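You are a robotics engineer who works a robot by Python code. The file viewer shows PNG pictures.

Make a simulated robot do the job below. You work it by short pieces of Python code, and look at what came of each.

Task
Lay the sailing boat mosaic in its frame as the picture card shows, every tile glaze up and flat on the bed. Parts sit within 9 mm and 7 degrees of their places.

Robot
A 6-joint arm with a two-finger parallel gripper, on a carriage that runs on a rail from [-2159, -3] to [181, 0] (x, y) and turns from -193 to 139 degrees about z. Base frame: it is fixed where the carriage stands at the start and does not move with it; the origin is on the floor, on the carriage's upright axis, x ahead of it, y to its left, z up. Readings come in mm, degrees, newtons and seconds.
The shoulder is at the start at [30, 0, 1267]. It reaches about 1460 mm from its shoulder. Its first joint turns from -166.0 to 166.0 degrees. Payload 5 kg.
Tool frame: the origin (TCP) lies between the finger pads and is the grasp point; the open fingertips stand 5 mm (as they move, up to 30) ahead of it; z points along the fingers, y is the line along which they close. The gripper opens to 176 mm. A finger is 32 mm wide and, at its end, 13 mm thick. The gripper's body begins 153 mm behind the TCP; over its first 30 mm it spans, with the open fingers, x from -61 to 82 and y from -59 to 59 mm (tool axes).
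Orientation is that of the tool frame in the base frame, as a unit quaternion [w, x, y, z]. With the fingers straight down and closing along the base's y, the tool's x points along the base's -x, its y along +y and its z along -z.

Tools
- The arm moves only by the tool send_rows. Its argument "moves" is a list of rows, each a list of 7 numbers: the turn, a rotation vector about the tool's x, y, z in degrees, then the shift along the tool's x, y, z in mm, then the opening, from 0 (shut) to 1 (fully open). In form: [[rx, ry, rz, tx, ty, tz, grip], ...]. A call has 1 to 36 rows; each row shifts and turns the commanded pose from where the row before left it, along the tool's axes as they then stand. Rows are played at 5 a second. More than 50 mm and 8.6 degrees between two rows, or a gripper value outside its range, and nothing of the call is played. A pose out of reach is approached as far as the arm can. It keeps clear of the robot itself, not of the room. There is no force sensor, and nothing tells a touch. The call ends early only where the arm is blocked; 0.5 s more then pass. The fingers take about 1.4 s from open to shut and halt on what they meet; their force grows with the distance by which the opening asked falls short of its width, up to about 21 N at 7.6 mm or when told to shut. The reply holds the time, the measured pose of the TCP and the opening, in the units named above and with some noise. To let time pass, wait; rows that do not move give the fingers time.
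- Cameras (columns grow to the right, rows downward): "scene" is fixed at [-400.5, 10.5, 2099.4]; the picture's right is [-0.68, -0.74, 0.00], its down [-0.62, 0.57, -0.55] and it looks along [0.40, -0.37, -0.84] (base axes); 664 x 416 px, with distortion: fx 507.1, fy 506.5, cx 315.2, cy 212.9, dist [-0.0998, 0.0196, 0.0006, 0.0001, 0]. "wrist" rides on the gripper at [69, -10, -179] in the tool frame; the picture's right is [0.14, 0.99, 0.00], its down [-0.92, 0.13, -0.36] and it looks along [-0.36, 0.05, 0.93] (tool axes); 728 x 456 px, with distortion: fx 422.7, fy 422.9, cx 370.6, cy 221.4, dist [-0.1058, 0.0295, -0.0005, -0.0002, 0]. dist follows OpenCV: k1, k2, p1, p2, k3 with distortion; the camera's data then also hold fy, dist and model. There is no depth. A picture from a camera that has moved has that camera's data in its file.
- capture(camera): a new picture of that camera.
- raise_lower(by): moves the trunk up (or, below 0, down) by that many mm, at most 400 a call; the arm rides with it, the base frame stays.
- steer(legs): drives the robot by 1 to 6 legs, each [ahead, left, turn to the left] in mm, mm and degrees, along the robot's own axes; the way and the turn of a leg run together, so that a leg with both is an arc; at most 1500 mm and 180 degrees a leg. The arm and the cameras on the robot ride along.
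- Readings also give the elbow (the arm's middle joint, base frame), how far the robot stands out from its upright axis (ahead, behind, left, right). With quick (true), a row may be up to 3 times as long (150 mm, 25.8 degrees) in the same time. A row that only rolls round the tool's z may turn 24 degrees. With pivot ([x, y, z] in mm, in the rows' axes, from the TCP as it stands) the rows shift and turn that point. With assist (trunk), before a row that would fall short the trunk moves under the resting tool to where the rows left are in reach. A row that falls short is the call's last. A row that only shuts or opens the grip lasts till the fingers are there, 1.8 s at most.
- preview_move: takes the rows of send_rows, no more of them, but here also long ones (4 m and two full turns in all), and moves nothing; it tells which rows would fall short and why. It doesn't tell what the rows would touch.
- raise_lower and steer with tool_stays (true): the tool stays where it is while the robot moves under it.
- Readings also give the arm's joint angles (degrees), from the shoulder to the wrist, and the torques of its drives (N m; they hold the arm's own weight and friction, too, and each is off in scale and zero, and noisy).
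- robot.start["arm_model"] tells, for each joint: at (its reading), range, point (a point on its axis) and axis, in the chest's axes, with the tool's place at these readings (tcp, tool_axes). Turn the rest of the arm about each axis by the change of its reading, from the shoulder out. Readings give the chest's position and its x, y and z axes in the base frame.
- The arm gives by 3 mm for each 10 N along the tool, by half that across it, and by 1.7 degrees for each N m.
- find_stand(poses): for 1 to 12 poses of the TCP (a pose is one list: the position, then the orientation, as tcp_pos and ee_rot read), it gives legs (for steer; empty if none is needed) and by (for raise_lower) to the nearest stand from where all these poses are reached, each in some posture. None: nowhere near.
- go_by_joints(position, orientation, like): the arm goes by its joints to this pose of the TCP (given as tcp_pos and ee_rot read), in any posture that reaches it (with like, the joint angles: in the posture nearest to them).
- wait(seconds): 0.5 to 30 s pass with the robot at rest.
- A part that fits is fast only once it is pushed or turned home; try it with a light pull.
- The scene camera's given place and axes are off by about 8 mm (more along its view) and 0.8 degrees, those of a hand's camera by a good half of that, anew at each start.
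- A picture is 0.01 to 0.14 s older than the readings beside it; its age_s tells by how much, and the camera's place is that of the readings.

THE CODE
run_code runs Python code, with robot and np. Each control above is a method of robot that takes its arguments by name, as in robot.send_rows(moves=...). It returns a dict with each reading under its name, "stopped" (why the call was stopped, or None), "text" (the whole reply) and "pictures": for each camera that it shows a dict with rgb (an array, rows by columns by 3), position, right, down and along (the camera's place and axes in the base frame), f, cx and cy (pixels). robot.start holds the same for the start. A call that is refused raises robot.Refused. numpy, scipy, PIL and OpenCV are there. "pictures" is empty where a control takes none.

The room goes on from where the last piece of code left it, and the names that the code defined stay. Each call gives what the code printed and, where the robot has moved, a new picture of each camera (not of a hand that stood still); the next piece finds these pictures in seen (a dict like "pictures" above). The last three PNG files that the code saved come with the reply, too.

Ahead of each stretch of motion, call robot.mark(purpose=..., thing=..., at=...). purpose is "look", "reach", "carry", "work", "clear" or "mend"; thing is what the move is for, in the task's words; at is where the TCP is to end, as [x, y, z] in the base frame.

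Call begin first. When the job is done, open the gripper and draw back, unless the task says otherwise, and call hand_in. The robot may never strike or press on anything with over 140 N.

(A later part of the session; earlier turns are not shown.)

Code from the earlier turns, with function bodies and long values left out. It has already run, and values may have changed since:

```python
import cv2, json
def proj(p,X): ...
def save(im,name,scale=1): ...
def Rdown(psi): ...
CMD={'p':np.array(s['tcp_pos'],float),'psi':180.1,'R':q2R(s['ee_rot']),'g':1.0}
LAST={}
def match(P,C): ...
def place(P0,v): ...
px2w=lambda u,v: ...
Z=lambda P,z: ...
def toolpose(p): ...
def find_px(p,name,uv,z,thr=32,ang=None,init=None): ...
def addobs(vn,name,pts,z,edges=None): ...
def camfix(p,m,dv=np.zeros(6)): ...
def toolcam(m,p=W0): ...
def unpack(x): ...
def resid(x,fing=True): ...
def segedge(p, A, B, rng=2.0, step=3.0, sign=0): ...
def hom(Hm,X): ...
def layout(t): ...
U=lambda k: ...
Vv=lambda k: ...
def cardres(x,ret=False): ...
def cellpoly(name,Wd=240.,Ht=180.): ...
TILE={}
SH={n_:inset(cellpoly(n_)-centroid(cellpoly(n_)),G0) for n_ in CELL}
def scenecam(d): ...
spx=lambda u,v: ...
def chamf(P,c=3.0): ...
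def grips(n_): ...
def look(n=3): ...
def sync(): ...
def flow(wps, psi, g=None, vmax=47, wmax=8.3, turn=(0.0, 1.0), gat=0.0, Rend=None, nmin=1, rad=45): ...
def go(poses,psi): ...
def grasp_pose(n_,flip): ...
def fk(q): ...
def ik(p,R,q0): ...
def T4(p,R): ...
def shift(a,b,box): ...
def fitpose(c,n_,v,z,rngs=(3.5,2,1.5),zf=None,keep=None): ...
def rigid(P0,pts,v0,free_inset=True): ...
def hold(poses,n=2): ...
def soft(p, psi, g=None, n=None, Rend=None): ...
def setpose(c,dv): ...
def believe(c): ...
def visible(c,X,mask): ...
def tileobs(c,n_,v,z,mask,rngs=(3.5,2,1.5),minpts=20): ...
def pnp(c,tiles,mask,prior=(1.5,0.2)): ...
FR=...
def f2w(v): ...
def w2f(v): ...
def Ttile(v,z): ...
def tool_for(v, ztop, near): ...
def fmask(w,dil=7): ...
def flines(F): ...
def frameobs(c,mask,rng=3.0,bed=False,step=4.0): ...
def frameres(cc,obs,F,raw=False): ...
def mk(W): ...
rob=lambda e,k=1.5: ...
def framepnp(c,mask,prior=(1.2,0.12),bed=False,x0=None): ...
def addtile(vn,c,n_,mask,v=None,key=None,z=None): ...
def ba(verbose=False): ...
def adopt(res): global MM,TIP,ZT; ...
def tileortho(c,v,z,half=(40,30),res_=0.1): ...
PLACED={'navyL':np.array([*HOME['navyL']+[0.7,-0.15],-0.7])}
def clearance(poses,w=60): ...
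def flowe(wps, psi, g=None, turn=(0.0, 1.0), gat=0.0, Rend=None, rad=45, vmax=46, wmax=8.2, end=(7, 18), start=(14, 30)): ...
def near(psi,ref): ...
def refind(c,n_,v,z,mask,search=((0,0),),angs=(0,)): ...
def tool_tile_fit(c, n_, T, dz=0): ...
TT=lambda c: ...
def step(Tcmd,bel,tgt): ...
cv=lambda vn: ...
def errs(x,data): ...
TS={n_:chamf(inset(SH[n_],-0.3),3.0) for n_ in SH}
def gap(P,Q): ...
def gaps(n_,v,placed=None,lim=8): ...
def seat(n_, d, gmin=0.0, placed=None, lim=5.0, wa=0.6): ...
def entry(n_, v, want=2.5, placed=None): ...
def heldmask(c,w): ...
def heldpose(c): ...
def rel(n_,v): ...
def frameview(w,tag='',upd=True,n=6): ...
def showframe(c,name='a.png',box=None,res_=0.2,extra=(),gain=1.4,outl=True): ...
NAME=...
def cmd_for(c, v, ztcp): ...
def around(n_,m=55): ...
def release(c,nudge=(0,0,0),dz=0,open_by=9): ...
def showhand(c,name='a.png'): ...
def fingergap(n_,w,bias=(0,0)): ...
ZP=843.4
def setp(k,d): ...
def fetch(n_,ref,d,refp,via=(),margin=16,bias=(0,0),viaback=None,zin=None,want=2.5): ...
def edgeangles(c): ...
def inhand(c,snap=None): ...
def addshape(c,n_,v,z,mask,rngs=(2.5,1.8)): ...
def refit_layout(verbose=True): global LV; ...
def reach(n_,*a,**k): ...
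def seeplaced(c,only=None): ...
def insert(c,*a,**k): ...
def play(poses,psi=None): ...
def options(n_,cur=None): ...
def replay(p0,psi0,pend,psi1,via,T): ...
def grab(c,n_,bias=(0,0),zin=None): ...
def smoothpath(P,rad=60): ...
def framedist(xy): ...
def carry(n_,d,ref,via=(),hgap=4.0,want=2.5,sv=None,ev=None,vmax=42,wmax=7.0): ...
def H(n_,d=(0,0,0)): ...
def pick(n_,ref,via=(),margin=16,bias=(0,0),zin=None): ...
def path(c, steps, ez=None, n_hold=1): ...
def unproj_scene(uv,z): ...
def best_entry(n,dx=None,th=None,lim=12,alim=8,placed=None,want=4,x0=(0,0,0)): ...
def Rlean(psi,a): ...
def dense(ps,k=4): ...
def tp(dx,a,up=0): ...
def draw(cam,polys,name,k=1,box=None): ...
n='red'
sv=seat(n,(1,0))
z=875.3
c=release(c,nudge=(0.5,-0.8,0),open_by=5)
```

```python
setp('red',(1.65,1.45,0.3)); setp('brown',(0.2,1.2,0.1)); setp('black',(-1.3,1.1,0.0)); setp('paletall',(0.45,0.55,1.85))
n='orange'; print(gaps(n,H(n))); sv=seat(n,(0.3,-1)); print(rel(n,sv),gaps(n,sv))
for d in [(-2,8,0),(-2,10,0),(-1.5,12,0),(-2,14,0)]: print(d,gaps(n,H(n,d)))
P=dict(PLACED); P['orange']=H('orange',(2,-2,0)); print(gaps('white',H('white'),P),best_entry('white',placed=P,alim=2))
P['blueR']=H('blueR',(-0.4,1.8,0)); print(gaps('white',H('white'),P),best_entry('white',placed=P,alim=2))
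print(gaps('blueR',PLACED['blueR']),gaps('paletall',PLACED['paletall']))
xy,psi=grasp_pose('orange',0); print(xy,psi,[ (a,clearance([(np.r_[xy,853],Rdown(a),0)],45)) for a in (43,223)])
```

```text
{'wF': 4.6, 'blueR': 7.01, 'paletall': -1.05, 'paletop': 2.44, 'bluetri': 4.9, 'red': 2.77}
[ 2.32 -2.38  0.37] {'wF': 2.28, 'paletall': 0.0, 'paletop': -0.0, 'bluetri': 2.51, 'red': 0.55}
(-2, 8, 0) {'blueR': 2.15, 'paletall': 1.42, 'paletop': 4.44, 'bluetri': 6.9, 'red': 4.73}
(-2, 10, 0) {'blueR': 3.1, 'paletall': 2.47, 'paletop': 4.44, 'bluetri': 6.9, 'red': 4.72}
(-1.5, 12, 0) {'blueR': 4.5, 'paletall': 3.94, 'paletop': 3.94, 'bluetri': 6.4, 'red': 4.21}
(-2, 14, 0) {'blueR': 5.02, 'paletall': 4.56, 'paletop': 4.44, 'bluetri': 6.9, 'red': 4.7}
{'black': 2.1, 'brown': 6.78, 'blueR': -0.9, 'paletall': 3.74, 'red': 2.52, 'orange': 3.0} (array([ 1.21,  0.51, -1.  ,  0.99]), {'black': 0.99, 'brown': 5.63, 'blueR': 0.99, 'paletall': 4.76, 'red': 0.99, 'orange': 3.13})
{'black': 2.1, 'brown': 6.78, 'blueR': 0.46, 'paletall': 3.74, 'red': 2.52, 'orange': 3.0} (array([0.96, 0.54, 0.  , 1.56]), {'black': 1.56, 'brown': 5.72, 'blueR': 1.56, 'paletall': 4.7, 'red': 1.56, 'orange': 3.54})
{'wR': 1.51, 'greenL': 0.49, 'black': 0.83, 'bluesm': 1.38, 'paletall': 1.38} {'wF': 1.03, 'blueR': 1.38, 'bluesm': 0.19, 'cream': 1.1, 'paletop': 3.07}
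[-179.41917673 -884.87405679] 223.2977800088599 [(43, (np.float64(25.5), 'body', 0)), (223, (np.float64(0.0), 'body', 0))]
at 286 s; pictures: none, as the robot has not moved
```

```python
n='orange'
for d in [(-10,27,0),(-9,26,0),(-16,27,0),(-17,27,0),(-10,16,0),(-4,5,0)]: print(d,gaps(n,H(n,d)))
OFF0=np.array([-3.0,-1.2,-2.0]); OFFT=np.array([0.5,-3.2,-0.8]); ZO=-1.0; OPSI=0.65
c=pick(n,43,via=[(-90,-630),(-165,-760)],zin=21.5)
c=carry(n,(0,-1),-60,via=[(-165,-720),(-80,-600)],sv=H(n,(1.8,-2.4,0)),ev=H(n,(-9,28,0)))
showframe(c,'b.png',box=(-100,70,-100,45),res_=0.15)
```

```text
(-10, 27, 0) {'blueR': 4.22, 'paletall': 4.53}
(-9, 26, 0) {'blueR': 4.62, 'paletall': 4.86}
(-16, 27, 0) {'blueR': -1.05, 'paletall': -0.59}
(-17, 27, 0) {'blueR': -1.93, 'paletall': -1.44}
(-10, 16, 0) {'blueR': -1.05, 'paletall': -1.22}
(-4, 5, 0) {'blueR': 0.98, 'paletall': -1.85, 'paletop': 6.44, 'red': 6.75}
orange psi 43.3 17 card clearance (np.float64(28.7), 'body', 16)
t 289.5 cmd [-179.9 -881.7  876. ] meas [-178.0, -885.5, 875.1] rot err [ 0.21  0.08 -0.75] w 45.1 j [103.2, 47.6, 0.0, 80.0, 0.0, 52.5, 32.8]
   cam minus cmd [ 0.6  -4.84 -2.15]
   orange [-170.53 -882.12  103.56   -0.24] moved [ 0.1  0.4 -0.1] 92 [-0.04, -0.01, -0.01] rms 0.13
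   finger room {}
t 291.5 cmd [-179.9 -880.2  853.9] meas [-177.6, -882.8, 854.7] rot err [-0.04  0.11 -0.63] w 29.2 j [103.3, 48.4, 0.0, 81.2, 0.0, 50.4, 33.5]
   heights [852.9 852.9 854.7 853.1] -> top of tile 22.4 ahead of the TCP
   width 29.2 expected 28.9 fit [-1.04 -0.21  0.01] ins -0.14 91 [0.03, 0.02, 0.04] rms 0.26 in hand [ 7.1   3.8  22.36]
   off flush -0.01 deg, off centre -0.56[ 7.1   3.8  22.36]
seat [ 1.8 -2.4  0. ] {'wF': 2.2, 'paletall': -0.68, 'paletop': 0.64, 'bluetri': 3.1, 'red': 0.99} entry [-9. 28.  0.] {'blueR': 5.58, 'paletall': 5.9}
24 psi -60.8 card clearance (np.float64(30.0), 'body', 1)
t 296.4 cmd [ 141.  -550.   884.8] meas [136.4, -550.1, 884.0] rot err [ 0.26 -0.02 -0.59] w 29.2 j [79.1, 25.3, 0.0, 129.3, 0.6, 25.5, 160.7]
orange hover pose [ 135.52 -550.84  882.39] minus cmd [-5.49 -0.88 -2.37] [ 0.09 -0.25  0.64] corr [-1.31 -1.96 -2.24 -0.13 -0.01  0.05] sd [0.19 0.12 0.13] {'iL': 28, 'iR': 15, 'iN': 44, 'iF': 38, 'oL': 18, 'oR': 20, 'oN': 17, 'oF': 37}
   off flush -0.06 deg, off centre -0.22  in hand [ 0.03 -0.71  0.05  0.  ] [None, 0.13, 0.04] 59
  held [-11.83  28.47   0.05] top 860.02 {'blueR': 3.29, 'paletall': 3.76}
     navyL [0.78 0.16 0.41] was [ 0.65  0.45 -0.1 ] ins 0.85 105 [0.19, -0.2, 0.1, -0.2]
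     tealM [2.34 0.4  0.13] was [1.8 0.1 0.2] ins 0.42 79 [-0.05, None, 0.01, -0.0]
     tealR [0.29 0.15 0.08] was [-0.2  0.5 -0.1] ins 0.23 85 [-0.1, 0.27, -0.48, 0.17]
     navyM [ 0.11 -0.31 -0.73] was [0.7 0.5 0. ] ins 0.66 47 [-0.06, -0.04, -0.04, None]
     greenD [-0.29  1.35  0.26] was [0.1 1.2 0.3] ins 0.27 103 [-0.01, -0.0, 0.0, -0.01]
     brown [0.27 1.15 0.21] was [0.2 1.2 0.1] ins 0.36 62 [-0.02, None, 0.01, -0.01]
     blueL [0.08 1.83 1.14] was [0.2 1.9 1. ] ins 0.16 98 [-0.05, 0.03, -0.05, 0.08]
     bluesm [-0.76  0.95  0.11] was [-0.55  1.3  -0.1 ] ins 0.32 52 [0.75, -0.0, 0.06, -0.16]
     cream [-0.53  0.68 -0.94] was [-0.3  0.7 -0.8] ins 0.02 104 [0.01, 0.02, -0.0, -0.01]
     paletall [0.41 0.37 2.12] was [0.45 0.55 1.85] ins -0.02 85 [None, -0.01, -0.0, 0.11]
     paletop [ 0.92 -0.61  1.13] was [ 1.45 -0.35  0.5 ] ins 0.16 87 [0.03, -0.23, 0.12, -0.13]
     palesm [0.71 1.21 1.16] was [0.4 1.  1.4] ins 0.31 79 [-0.02, 0.03, 0.02, -0.01]
     bluetri [ 1.57 -0.04 -0.11] was [1.4  0.35 0.1 ] ins 0.05 90 [0.02, -0.0, 0.01]
     red [1.21 1.44 0.4 ] was [1.65 1.45 0.3 ] ins 0.52 73 [-0.01, -0.03, -0.03]
at 296 s; pictures: scene, wrist, a.png, b.png
```

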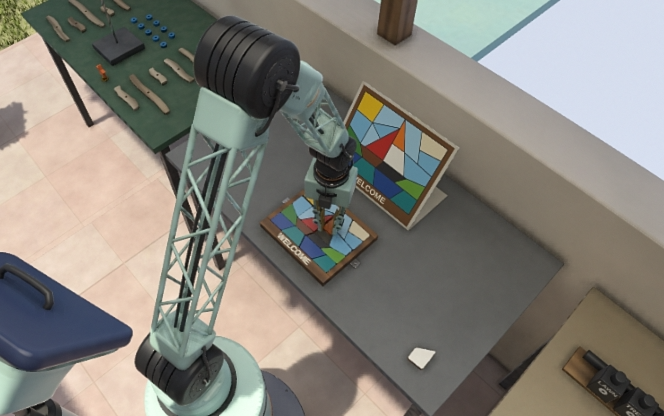

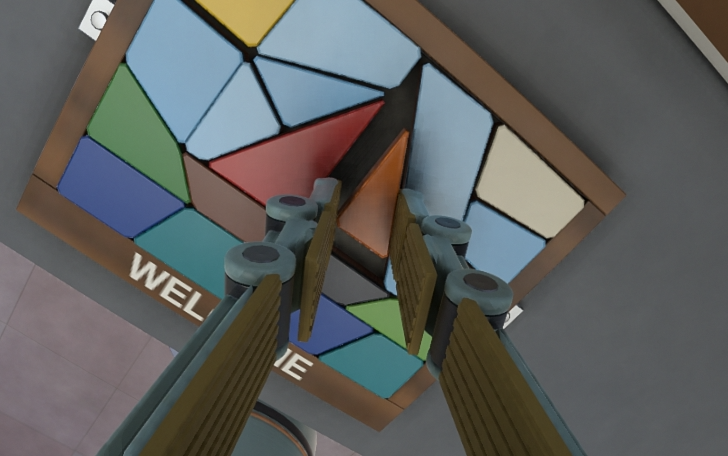

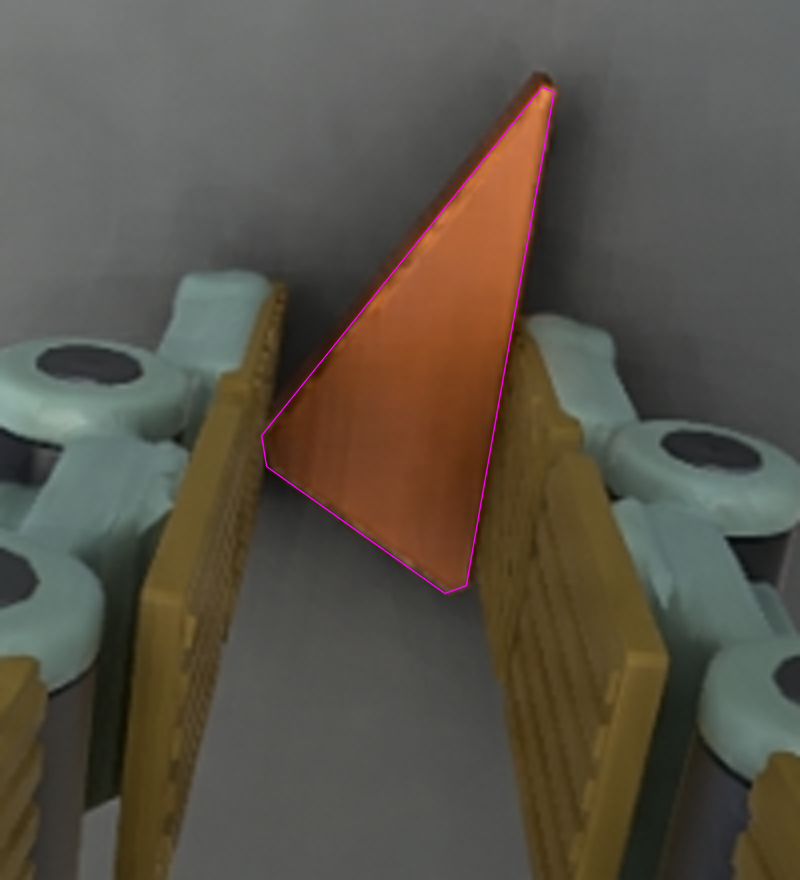

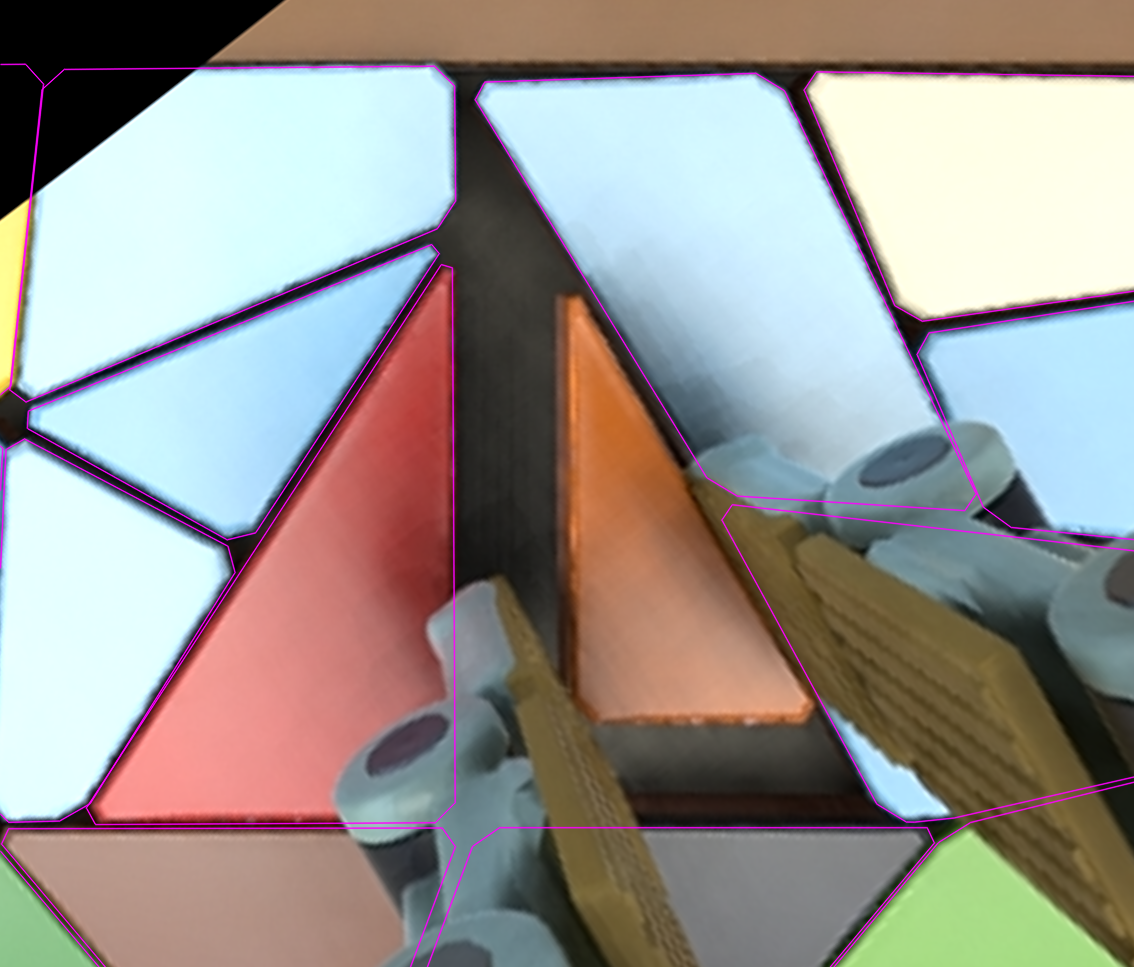

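```python
setp('paletop',(1.1,-0.4,0.9)); setp('red',(1.45,1.45,0.35))
st=[((-13,32,0),879.5),((-16.5,38,0),876),((-21,41.5,0),874.8),((-24.6,42.3,0),874.7),((-24.6,41,0),874.7),((-21.5,36,0),874.7),((-16.5,28.5,0),874.7),((-10,18,0),874.7),((-4,7.5,0),874.7),((0,0.5,0),874.7),((1.4,-2.2,0),874.7)]
for d,z in st: print(d,gaps(n,H(n,d)))
robot.mark(purpose='carry',thing=NAME[n],at=[148.5,-581.5,874.7])
c=path(c,st,ez=-2.2)
showframe(c,'b.png',box=(-100,70,-100,45),res_=0.15)
```

```text
(-13, 32, 0) {'blueR': 3.98, 'paletall': 4.58}
(-16.5, 38, 0) {'blueR': 3.78, 'paletall': 4.73}
(-21, 41.5, 0) {'blueR': 1.5, 'paletall': 2.72}
(-24.6, 42.3, 0) {'blueR': -1.27, 'paletall': 0.07}
(-24.6, 41, 0) {'blueR': -1.9, 'paletall': -0.61}
(-21.5, 36, 0) {'blueR': -1.57, 'paletall': -0.58}
(-16.5, 28.5, 0) {'blueR': -0.77, 'paletall': -0.23}
(-10, 18, 0) {'blueR': -0.09, 'paletall': -0.18}
(-4, 7.5, 0) {'blueR': 0.15, 'paletall': -0.55, 'paletop': 6.09, 'red': 6.55}
(0, 0.5, 0) {'wF': 5.1, 'blueR': 6.73, 'paletall': -0.79, 'paletop': 2.09, 'bluetri': 4.9, 'red': 2.59}
(1.4, -2.2, 0) {'wF': 2.4, 'paletall': -0.93, 'paletop': 0.69, 'bluetri': 3.5, 'red': 1.21}
t 298.9 cmd [ 154.3 -580.6  876.9] meas [152.3, -580.7, 876.2] rot err [-0.1   0.06 -0.63] w 29.2 j [78.0, 27.6, 0.0, 125.8, -0.3, 26.4, 162.6]
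   torques [0.57, -48.5, -0.84, -21.0, 0.45, 0.29, 0.75]
orange in pose [ 150.41 -580.59  874.37] minus cmd [-3.93 -0.   -2.53] [-0.2   0.05  0.7 ] corr [-1.42  0.41 -1.86 -0.08 -0.    0.08] sd [0.17 0.08 0.16] {'iL': 38, 'iR': 16, 'iN': 44, 'iF': 50, 'oL': 25, 'oR': 17, 'oN': 13, 'oF': 50}
   off flush -0.18 deg, off centre -0.21  in hand [ 0.07 -0.13  0.12  0.11] [-0.06, -0.01, 0.07] 66 [ 7.88  4.13 22.36]
  held [ 2.92 -1.57  0.18] top 852.04 {'wF': 3.06, 'paletall': 0.82, 'paletop': -0.9, 'bluetri': 1.94, 'red': -0.27}
     navyL [0.83 0.32 0.44] was [ 0.65  0.45 -0.1 ] ins 0.73 105 [0.17, -0.22, 0.13, -0.32]
     tealM [2.3  0.42 0.16] was [1.8 0.1 0.2] ins 0.35 64 [-0.01, None, 0.01, 0.01]
     tealR [ 0.35  0.24 -0.29] was [-0.2  0.5 -0.1] ins 0.25 94 [-0.13, 0.23, -0.25, 0.26]
     navyM [ 0.6  -0.08 -0.78] was [0.7 0.5 0. ] ins 0.28 60 [0.05, -0.01, -0.05, None]
     greenD [-0.26  1.46  0.3 ] was [0.1 1.2 0.3] ins 0.16 105 [-0.01, -0.01, -0.03, -0.04]
     greenL [-0.33  1.03 -0.06] was [-0.55  1.1   0.  ] ins 0.07 74 [0.0, -0.03, 0.06, -0.05]
     black [-0.93  0.65  0.07] was [-1.3  1.1  0. ] ins 0.32 46 [-0.02, -0.04, -0.02, None]
     brown [0.06 1.14 0.63] was [0.2 1.2 0.1] ins 0.18 47 [-0.0, None, -0.02, -0.03]
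     blueL [0.12 2.06 1.38] was [0.2 1.9 1. ] ins 0.15 108 [-0.06, 0.05, -0.03, 0.16]
     yellow [ 0.35 -0.79  0.99] was [ 0.2 -0.7  0.5] ins 0.09 81 [0.03, -0.01, 0.05, -0.04]
     cream [-0.63  0.58 -0.73] was [-0.3  0.7 -0.8] ins -0.01 77 [0.05, -0.06, 0.01, -0.04]
     paletop [ 1.13 -0.77  0.98] was [ 1.1 -0.4  0.9] ins 0.11 103 [-0.03, None, 0.02, -0.03]
     palesm [0.79 1.33 1.07] was [0.4 1.  1.4] ins 0.36 79 [0.1, -0.01, 0.0, -0.02]
     bluetri [1.73 0.02 0.42] was [1.4  0.35 0.1 ] ins 0.12 79 [0.03, 0.04, 0.0]
at 299 s; pictures: scene, wrist, b.png
```

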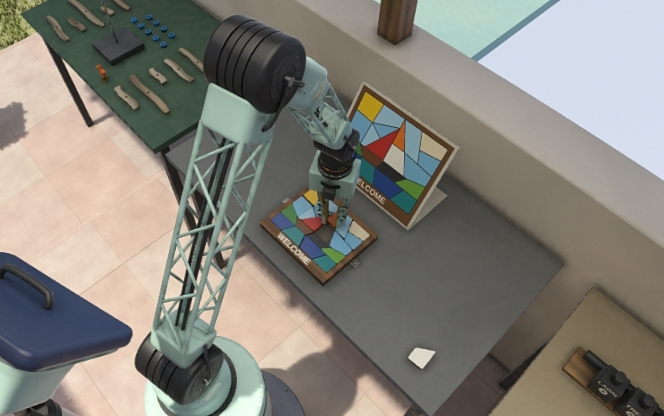

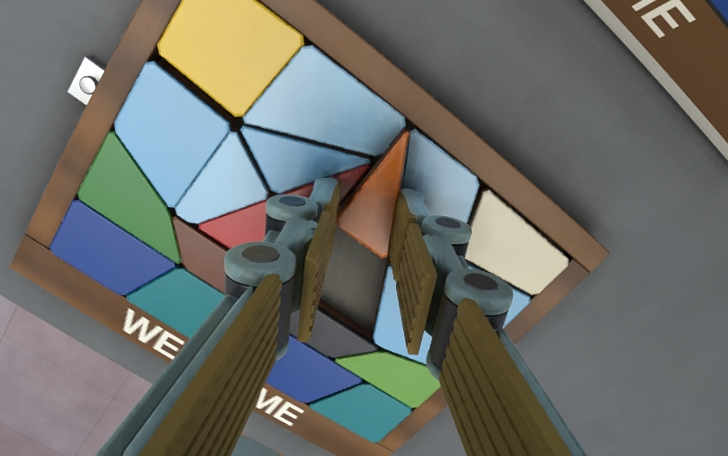

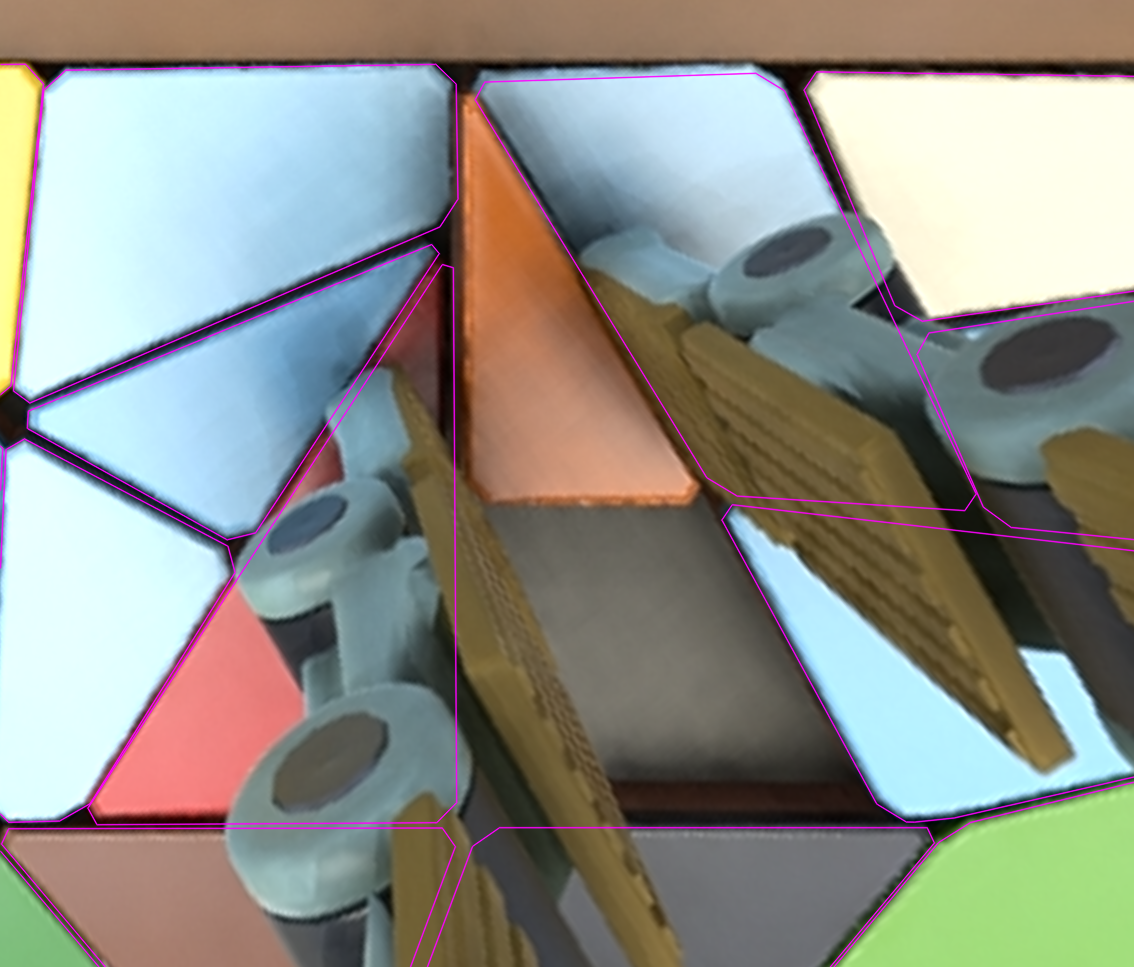

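```python
setp('paletall',(0,-0.5,0.6)); setp('blueR',(0.5,1.0,-1.0)); setp('red',(1.7,0.7,1.0)); setp('paletop',(1.4,-0.5,0.7))
c=release(c,nudge=(-1.0,-1.0,0),open_by=5)
showframe(c,'b.png',box=(-100,70,-100,45),res_=0.15); print(CMD['psi'],options('white'),LAST['joint torques'])
```

```text
t 300.2 cmd [ 153.3 -581.6  876.9] meas [151.1, -580.5, 875.0] rot err [-0.08  0.31 -0.73] w 34.6 j [78.2, 27.6, 0.0, 125.8, 0.0, 26.3, 162.0]
orange let go pose [ 149.77 -582.05  874.68] minus cmd [-3.57 -0.46 -2.22] [-0.39 -0.09  0.78] corr [-1.27  0.27 -1.1  -0.15  0.03  0.12] sd [0.17 0.08 0.14] {'iL': 38, 'iR': 14, 'iN': 44, 'iF': 52, 'oL': 28, 'oR': 17, 'oN': 13, 'oF': 51}
  lies [ 1.97 -3.6   1.65] ins 0.36 72 [-0.11, 0.02, -0.01] rms 0.32 {'wF': 1.31, 'paletall': 0.6, 'paletop': -0.42, 'bluetri': 2.61, 'red': 1.39}
     navyL [0.78 0.4  0.49] was [ 0.65  0.45 -0.1 ] ins 0.71 105 [0.22, -0.25, 0.15, -0.31]
     tealM [2.28 0.53 0.2 ] was [1.8 0.1 0.2] ins 0.32 59 [0.0, None, -0.0, -0.02]
     tealR [ 0.16  0.47 -0.43] was [-0.2  0.5 -0.1] ins 0.18 95 [-0.07, 0.23, -0.28, 0.21]
     navyM [ 0.57  0.14 -0.71] was [0.7 0.5 0. ] ins 0.22 65 [0.02, 0.01, -0.03, None]
     greenD [-0.24  1.47  0.26] was [0.1 1.2 0.3] ins 0.16 104 [0.01, 0.0, -0.04, 0.02]
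     greenL [-0.49  1.14 -0.07] was [-0.55  1.1   0.  ] ins 0.00 92 [0.01, -0.08, 0.05, -0.05]
     black [-1.05  0.77  0.31] was [-1.3  1.1  0. ] ins 0.28 51 [0.01, 0.03, 0.0, None]
     blueL [0.1  2.02 1.22] was [0.2 1.9 1. ] ins 0.15 108 [-0.05, 0.04, -0.04, 0.09]
     yellow [ 0.32 -0.82  0.96] was [ 0.2 -0.7  0.5] ins 0.08 83 [0.04, -0.02, 0.09, -0.06]
     blueR [ 1.14  1.46 -1.47] was [ 0.5  1.  -1. ] ins 0.38 55 [-0.14, -0.0, None, -0.06, 0.02]
     cream [-0.64  0.53 -0.77] was [-0.3  0.7 -0.8] ins -0.01 62 [0.08, -0.02, 0.03, -0.03]
     paletall [ 0.86 -0.91  1.71] was [ 0.  -0.5  0.6] ins -0.06 51 [None, 0.02, 0.04, 0.01]
     paletop [ 1.25 -0.67  1.03] was [ 1.4 -0.5  0.7] ins 0.15 112 [0.05, -0.52, 0.06, -0.06]
     palesm [0.77 1.25 1.28] was [0.4 1.  1.4] ins 0.32 77 [0.11, -0.02, 0.01, -0.04]
     bluetri [1.63 0.03 0.55] was [1.4  0.35 0.1 ] ins 0.11 76 [0.02, 0.04, 0.0]
     red [ 1.8  -0.27  2.02] was [1.7 0.7 1. ] ins 0.21 50 [-0.03, 0.04, 0.05]
     orange [ 1.99 -3.65  1.63] was [ 1.97 -3.6   1.65] ins 0.39 73 [-0.07, 0.03, -0.01]
-60.88998398655203 [(252, 95, 0), (288, -85, 180)] [0.61, -47.78, -1.1, -20.52, 0.22, 0.89, 0.69]
at 300 s; pictures: scene, wrist, b.png
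```

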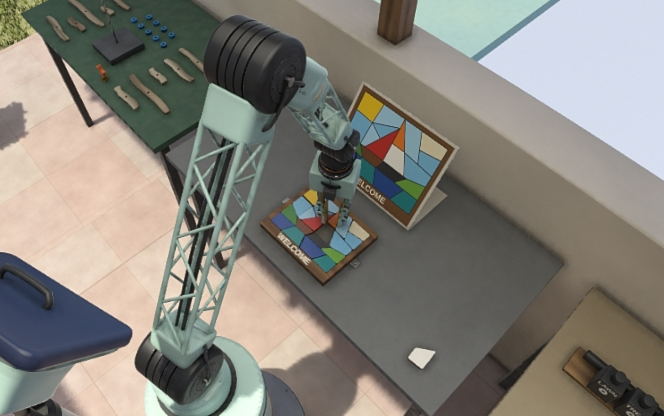

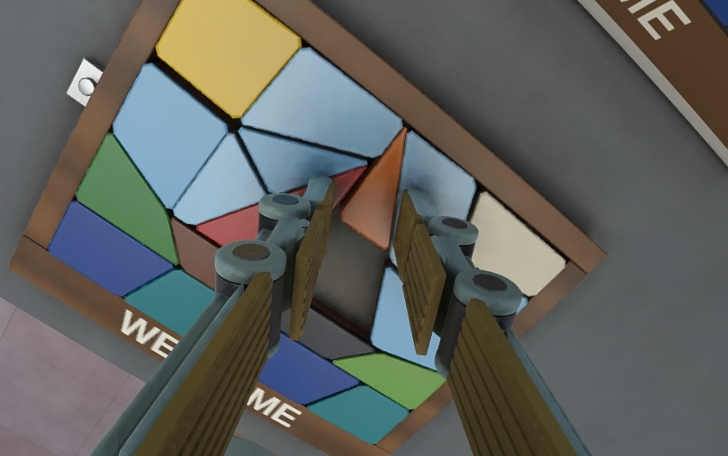

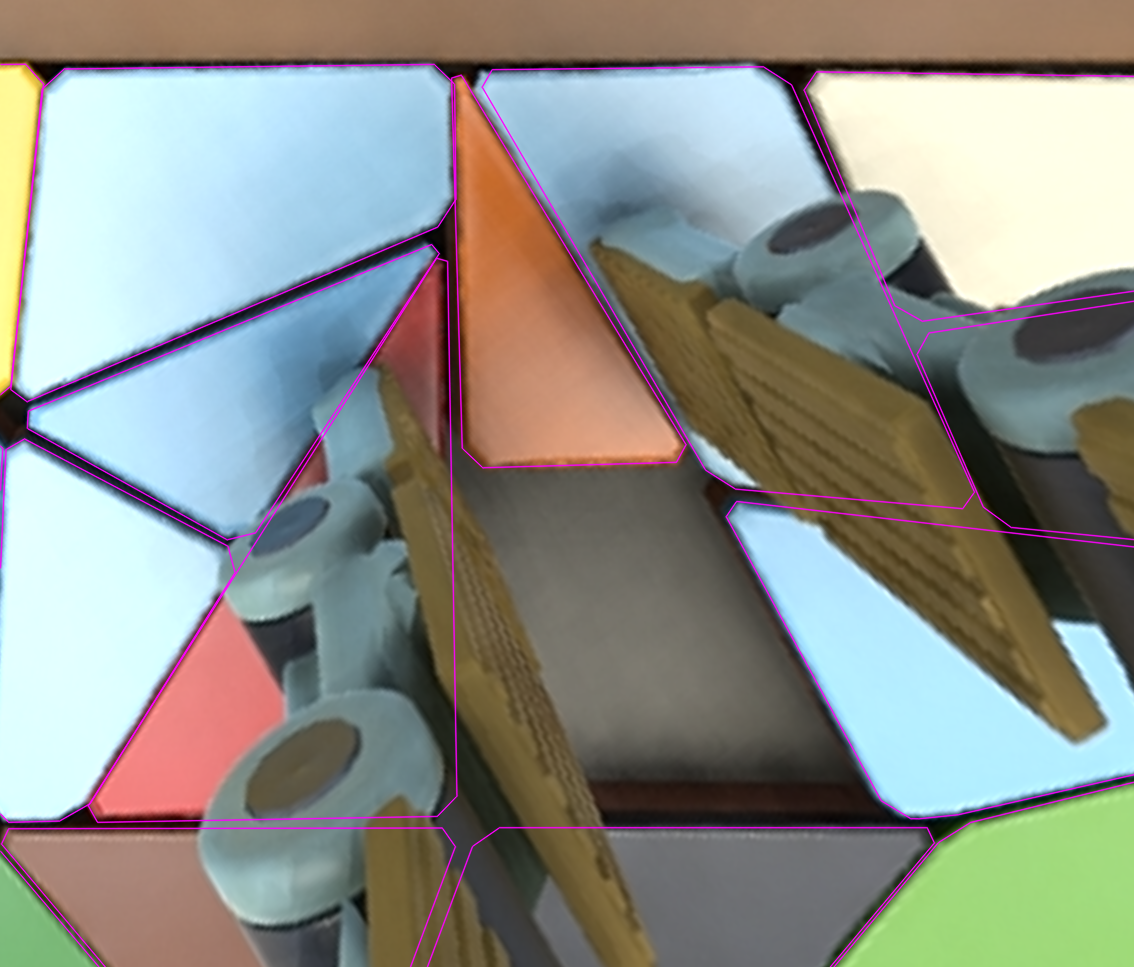

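```python
setp('orange',(2.0,-3.6,1.6)); setp('red',(1.8,0.0,1.8)); setp('paletall',(0.8,-0.6,1.4)); setp('blueR',(0.9,1.3,-1.3)); setp('paletop',(1.25,-0.5,0.9))
n='white'; print(SH[n].round(2))
OFF0=np.array([-3.6,-1.0,-2.0]); OFFT=np.array([-3.5,-3.0,-1.8]); ZO=-1.5; OPSI=0.65
c=pick(n,95,zin=22.3); cw=c
c=carry(n,(0,1),0,sv=H(n,(0.8,0.3,0)),ev=H(n,(-72,8,0)),hgap=9)
showframe(c,'b.png',box=(-100,40,-70,45),res_=0.12)
```

```text
[[ 24.88  21.33]
 [-36.92  21.33]
 [-10.27 -25.57]
 [ 24.88 -25.6 ]]
white psi 95.4 24 card clearance (np.float64(109.6), 'tip', 0)
t 305.2 cmd [-292.9 -460.7  877. ] meas [-296.2, -463.7, 875.3] rot err [-0.07 -0.25 -0.76] w 63.7 j [125.3, 26.3, 0.0, 128.9, 0.5, 24.7, -41.9]
   cam minus cmd [-3.56 -4.55 -1.87]
   white [-297.4  -466.03   95.39   -0.09] moved [ 1.2 -2.1 -0. ] 107 [-0.04, 0.09, -0.24, 0.08] rms 0.18
   finger room {}
t 307.0 cmd [-291.7 -461.9  854.9] meas [-296.8, -466.7, 853.2] rot err [-0.08 -0.08 -0.69] w 46.8 j [125.0, 28.4, 0.0, 129.3, 0.2, 22.3, -40.5]
   heights [853.4 853.4 853.2 853.7] -> top of tile 22.4 ahead of the TCP
   width 46.8 expected 47.5 fit [0.13 0.7  0.33] ins -0.15 107 [-0.2, 0.17, -0.78, 0.14] rms 0.37 in hand [ 0.68 -1.94 22.41]
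   off flush -0.33 deg, off centre 0.20 snapped[ 0.63 -2.08 22.41]
seat [0.8 0.3 0. ] {'black': 1.8, 'brown': 6.0, 'blueR': 0.21, 'paletall': 5.08, 'red': 1.19, 'orange': 4.68} entry [-72.   8.   0.] {'wR': -13.8, 'greenL': -16.93, 'black': 2.64, 'blueR': -38.43, 'bluesm': 1.08, 'paletall': 6.8}
23 psi -0.5 card clearance (np.float64(160.0), 'fing', 21)
t 311.8 cmd [  64.1 -533.7  889.8] meas [61.2, -533.7, 887.8] rot err [ 0.12  0.11 -0.64] w 46.8 j [86.7, 23.6, 0.0, 132.2, 0.3, 24.3, 92.9]
white hover pose [  60.18 -535.16  886.68] minus cmd [-3.93 -1.49 -3.13] [ 0.12 -0.11  0.82] corr [-0.96 -0.01 -1.94  0.03  0.12  0.11] sd [0.2  0.17 0.15] {'iR': 4, 'iN': 28, 'iF': 31, 'oR': 4, 'oN': 25, 'oF': 39}
   off flush -0.41 deg, off centre 0.34 snapped  in hand [ 0.3  -0.29  0.36 -0.22] [-0.23, 0.26, -1.0, 0.18] 106
  held [-73.02   7.53   0.19] top 864.27 {'wR': -14.88, 'greenL': -16.4, 'black': 3.72, 'blueR': -38.62, 'bluesm': 0.5, 'paletall': 6.41}
     tealR [0.16 0.65 0.11] was [-0.2  0.5 -0.1] ins 0.60 67 [-0.02, 0.23, -0.25, 0.09]
     navyM [ 0.39  0.43 -0.21] was [0.7 0.5 0. ] ins 0.75 97 [-0.03, -0.02, 0.01, None]
     black [-0.77  1.22 -0.45] was [-1.3  1.1  0. ] ins 0.65 72 [-0.01, -0.01, -0.01, None]
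     blueR [ 1.3   1.58 -1.5 ] was [ 0.9  1.3 -1.3] ins 0.07 53 [-0.0, None, None, -0.01, -0.01]
     cream [-0.21  0.8  -0.81] was [-0.3  0.7 -0.8] ins -0.06 87 [0.0, 0.01, -0.01, 0.01]
     paletall [ 1.12 -0.71  1.95] was [ 0.8 -0.6  1.4] ins -0.05 129 [0.08, -0.02, 0.0, -0.01]
     orange [ 2.36 -3.06  1.6 ] was [ 2.  -3.6  1.6] ins 0.04 91 [0.09, -0.01, 0.01]
at 312 s; pictures: scene, wrist, a.png, b.png
```

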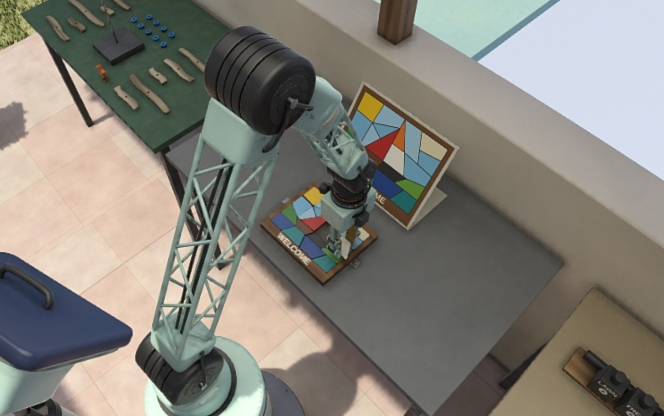

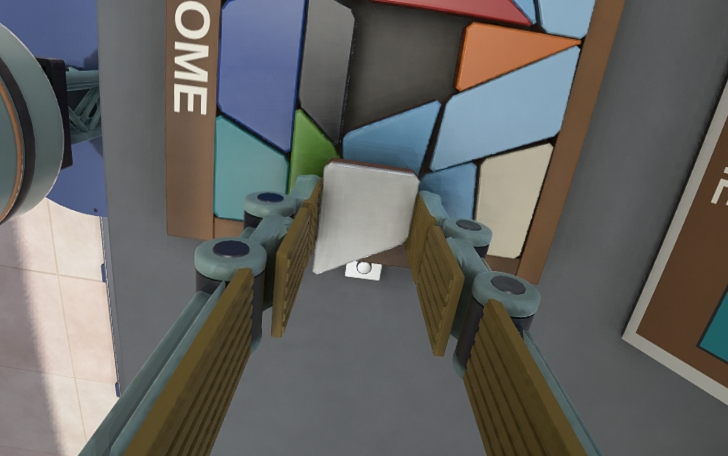

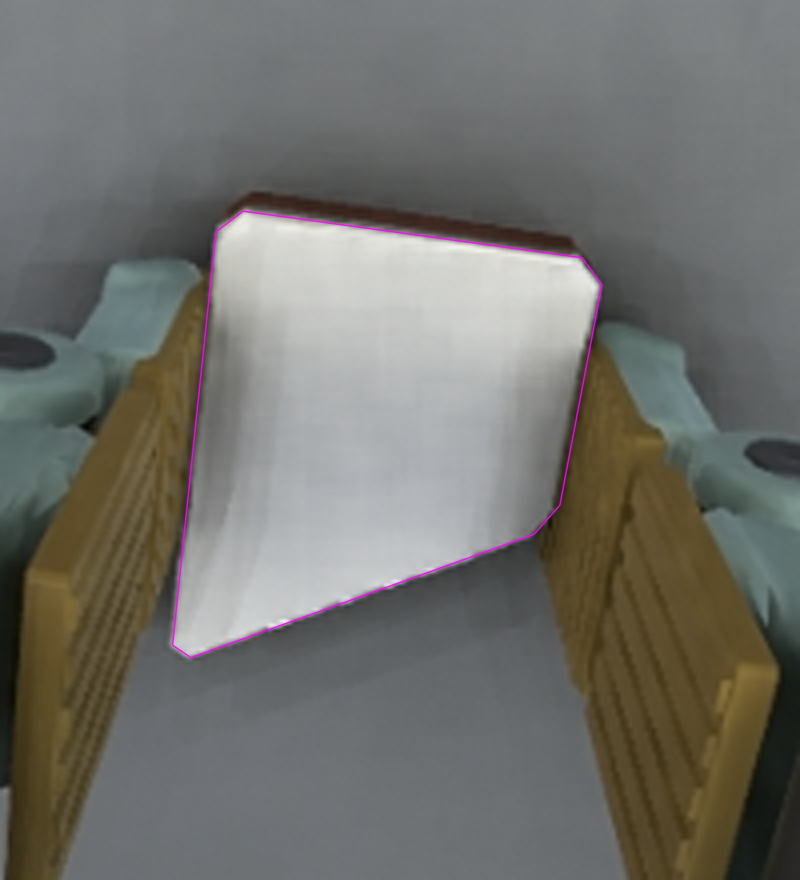

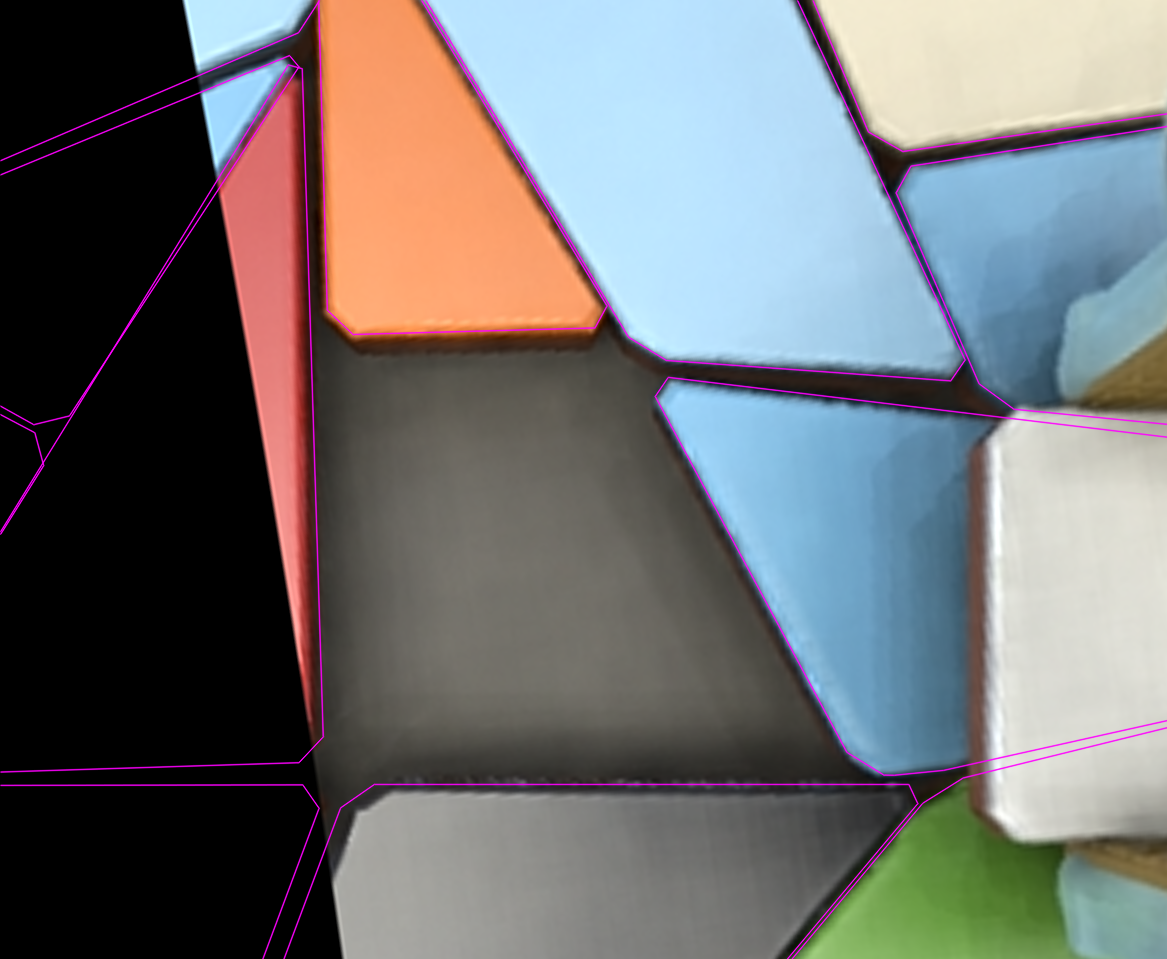

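```python
c=frameview(46.8,'white look',n=16); inhand(c); v,zt=heldpose(c); print(rel(n,v),zt); seeplaced(c)
print('camera in frame',w2f([*c['position'][:2],0]),c['position'][2])
def prof(c,A,B,z,half=4.0,step=0.1,span=(0.15,0.85),col=None):
    # mean colour across the edge A->B (frame coords); positive = outward of a CCW polygon
    A,B=np.array(A,float),np.array(B,float); t=(B-A)/np.linalg.norm(B-A); nn=np.array([t[1],-t[0]]); s=np.arange(-half,half+1e-6,step); u=np.linspace(*span,30)
    P=(A+u[:,None]*(B-A))[:,None]+s[None,:,None]*nn
    uv=proj(c,Z(place(P.reshape(-1,2),[*FR['c'],FR['a']]),z)).astype(np.float32)
    o=cv2.remap(c['rgb'].astype(np.float32),uv[:,0].reshape(30,-1),uv[:,1].reshape(30,-1),cv2.INTER_CUBIC); return s,o.mean(0)
from PIL import Image,ImageDraw
def plotprofs(items,name):
    W,Hh=560,200; im=Image.new('RGB',(2*W,Hh*((len(items)+1)//2)),'white'); d=ImageDraw.Draw(im)
    for i,(t,(s,o)) in enumerate(items):
        x0,y0=W*(i%2),Hh*(i//2); X=lambda q:x0+10+(q-s[0])/(s[-1]-s[0])*(W-20)
        for q in range(int(s[0]),int(s[-1])+1): d.line([X(q),y0+12,X(q),y0+Hh-22],fill=(0,0,0) if q==0 else (215,215,215))
        for j,cl in enumerate(('red','green','blue')): d.line([(X(a),y0+Hh-24-b*0.75) for a,b in zip(s,o[:,j])],fill=cl)
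        for a,b in zip(s,o): d.rectangle([X(a),y0+Hh-20,X(a)+7,y0+Hh-4],fill=tuple(int(min(255,x*1.3)) for x in b))
        d.text((x0+12,y0),t,fill='black')
    im.save(name)
R_=place(TS['red'],PLACED['red']); B_=place(TS['blueR'],PLACED['blueR']); W_=place(TS[n],v); K_=place(TS['black'],PLACED['black'])
print(R_.round(2).tolist(),B_.round(2).tolist(),W_.round(2).tolist(),K_.round(2).tolist(),sep='\n')
items=[('red right upper',prof(c,R_[3],R_[4],ZP,span=(0.5,0.75))),('red right lower',prof(c,R_[3],R_[4],ZP,span=(0.2,0.4))),
('blueR left upper',prof(c,B_[-1],B_[0],ZP,span=(0.08,0.35))),('blueR left lower',prof(c,B_[-1],B_[0],ZP,span=(0.6,0.92))),
('white left lower',prof(c,W_[-1],W_[0],zt,span=(0.6,0.92))),('white left upper',prof(c,W_[-1],W_[0],zt,span=(0.08,0.4))),
('white right lower',prof(c,W_[3],W_[4],zt,span=(0.08,0.35))),('white right upper',prof(c,W_[3],W_[4],zt,span=(0.6,0.9)))]
plotprofs(items,'a.png')
im=np.clip(c['rgb']*1.5,0,255).astype(np.uint8)[0:290,290:520]; save(cv2.resize(im,None,fx=4,fy=4,interpolation=cv2.INTER_CUBIC),'b.png')
```

```text
white look pose [  60.19 -535.18  886.69] minus cmd [-3.92 -1.52 -3.12] [ 0.13 -0.11  0.83] corr [-0.94 -0.03 -1.93  0.04  0.12  0.11] sd [0.2  0.17 0.15] {'iR': 5, 'iN': 28, 'iF': 30, 'oR': 5, 'oN': 26, 'oF': 39}
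   off flush -0.41 deg, off centre 0.34 snapped[-73.01   7.51   0.19] 864.2876914841775
     tealR [0.15 0.62 0.13] was [-0.2  0.5 -0.1] ins 0.58 66 [-0.02, 0.21, -0.28, 0.09]
     navyM [ 0.39  0.43 -0.2 ] was [0.7 0.5 0. ] ins 0.74 97 [-0.02, -0.02, 0.02, None]
     black [-0.76  1.21 -0.45] was [-1.3  1.1  0. ] ins 0.64 72 [-0.01, -0.01, -0.02, None]
     blueR [ 1.32  1.56 -1.49] was [ 0.9  1.3 -1.3] ins 0.07 53 [-0.0, None, None, -0.01, -0.0]
     cream [-0.19  0.79 -0.8 ] was [-0.3  0.7 -0.8] ins -0.06 87 [0.0, 0.01, -0.01, 0.01]
     paletall [ 1.14 -0.72  1.96] was [ 0.8 -0.6  1.4] ins -0.05 129 [0.08, -0.02, 0.0, -0.01]
     orange [ 2.38 -3.07  1.6 ] was [ 2.  -3.6  1.6] ins 0.04 91 [0.07, -0.01, 0.01]
camera in frame [-25.99796253  15.62569662  -0.17218227] 1064.4655223568088
[[56.54, 20.6], [55.11, 23.06], [4.17, 21.46], [1.27, 18.37], [3.79, -61.82], [5.46, -62.26]]
[[-61.59, 20.24], [-66.01, 22.95], [-67.25, 22.98], [-73.18, 22.39], [-115.35, 13.01], [-118.35, 9.36], [-118.84, -12.33], [-115.93, -15.69], [-40.13, -24.77], [-38.58, -22.48]]
[[-73.79, 26.58], [-76.8, 29.57], [-133.41, 29.38], [-134.92, 26.76], [-110.76, -15.44], [-106.26, -18.03], [-76.64, -17.96], [-73.65, -14.95]]
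[[6.28, 45.82], [4.33, 48.63], [-48.41, 48.63], [-53.34, 46.33], [-70.08, 26.38], [-69.01, 24.08], [-4.87, 24.08], [-0.82, 26.89]]
at 312 s; pictures: a.png, b.png
```

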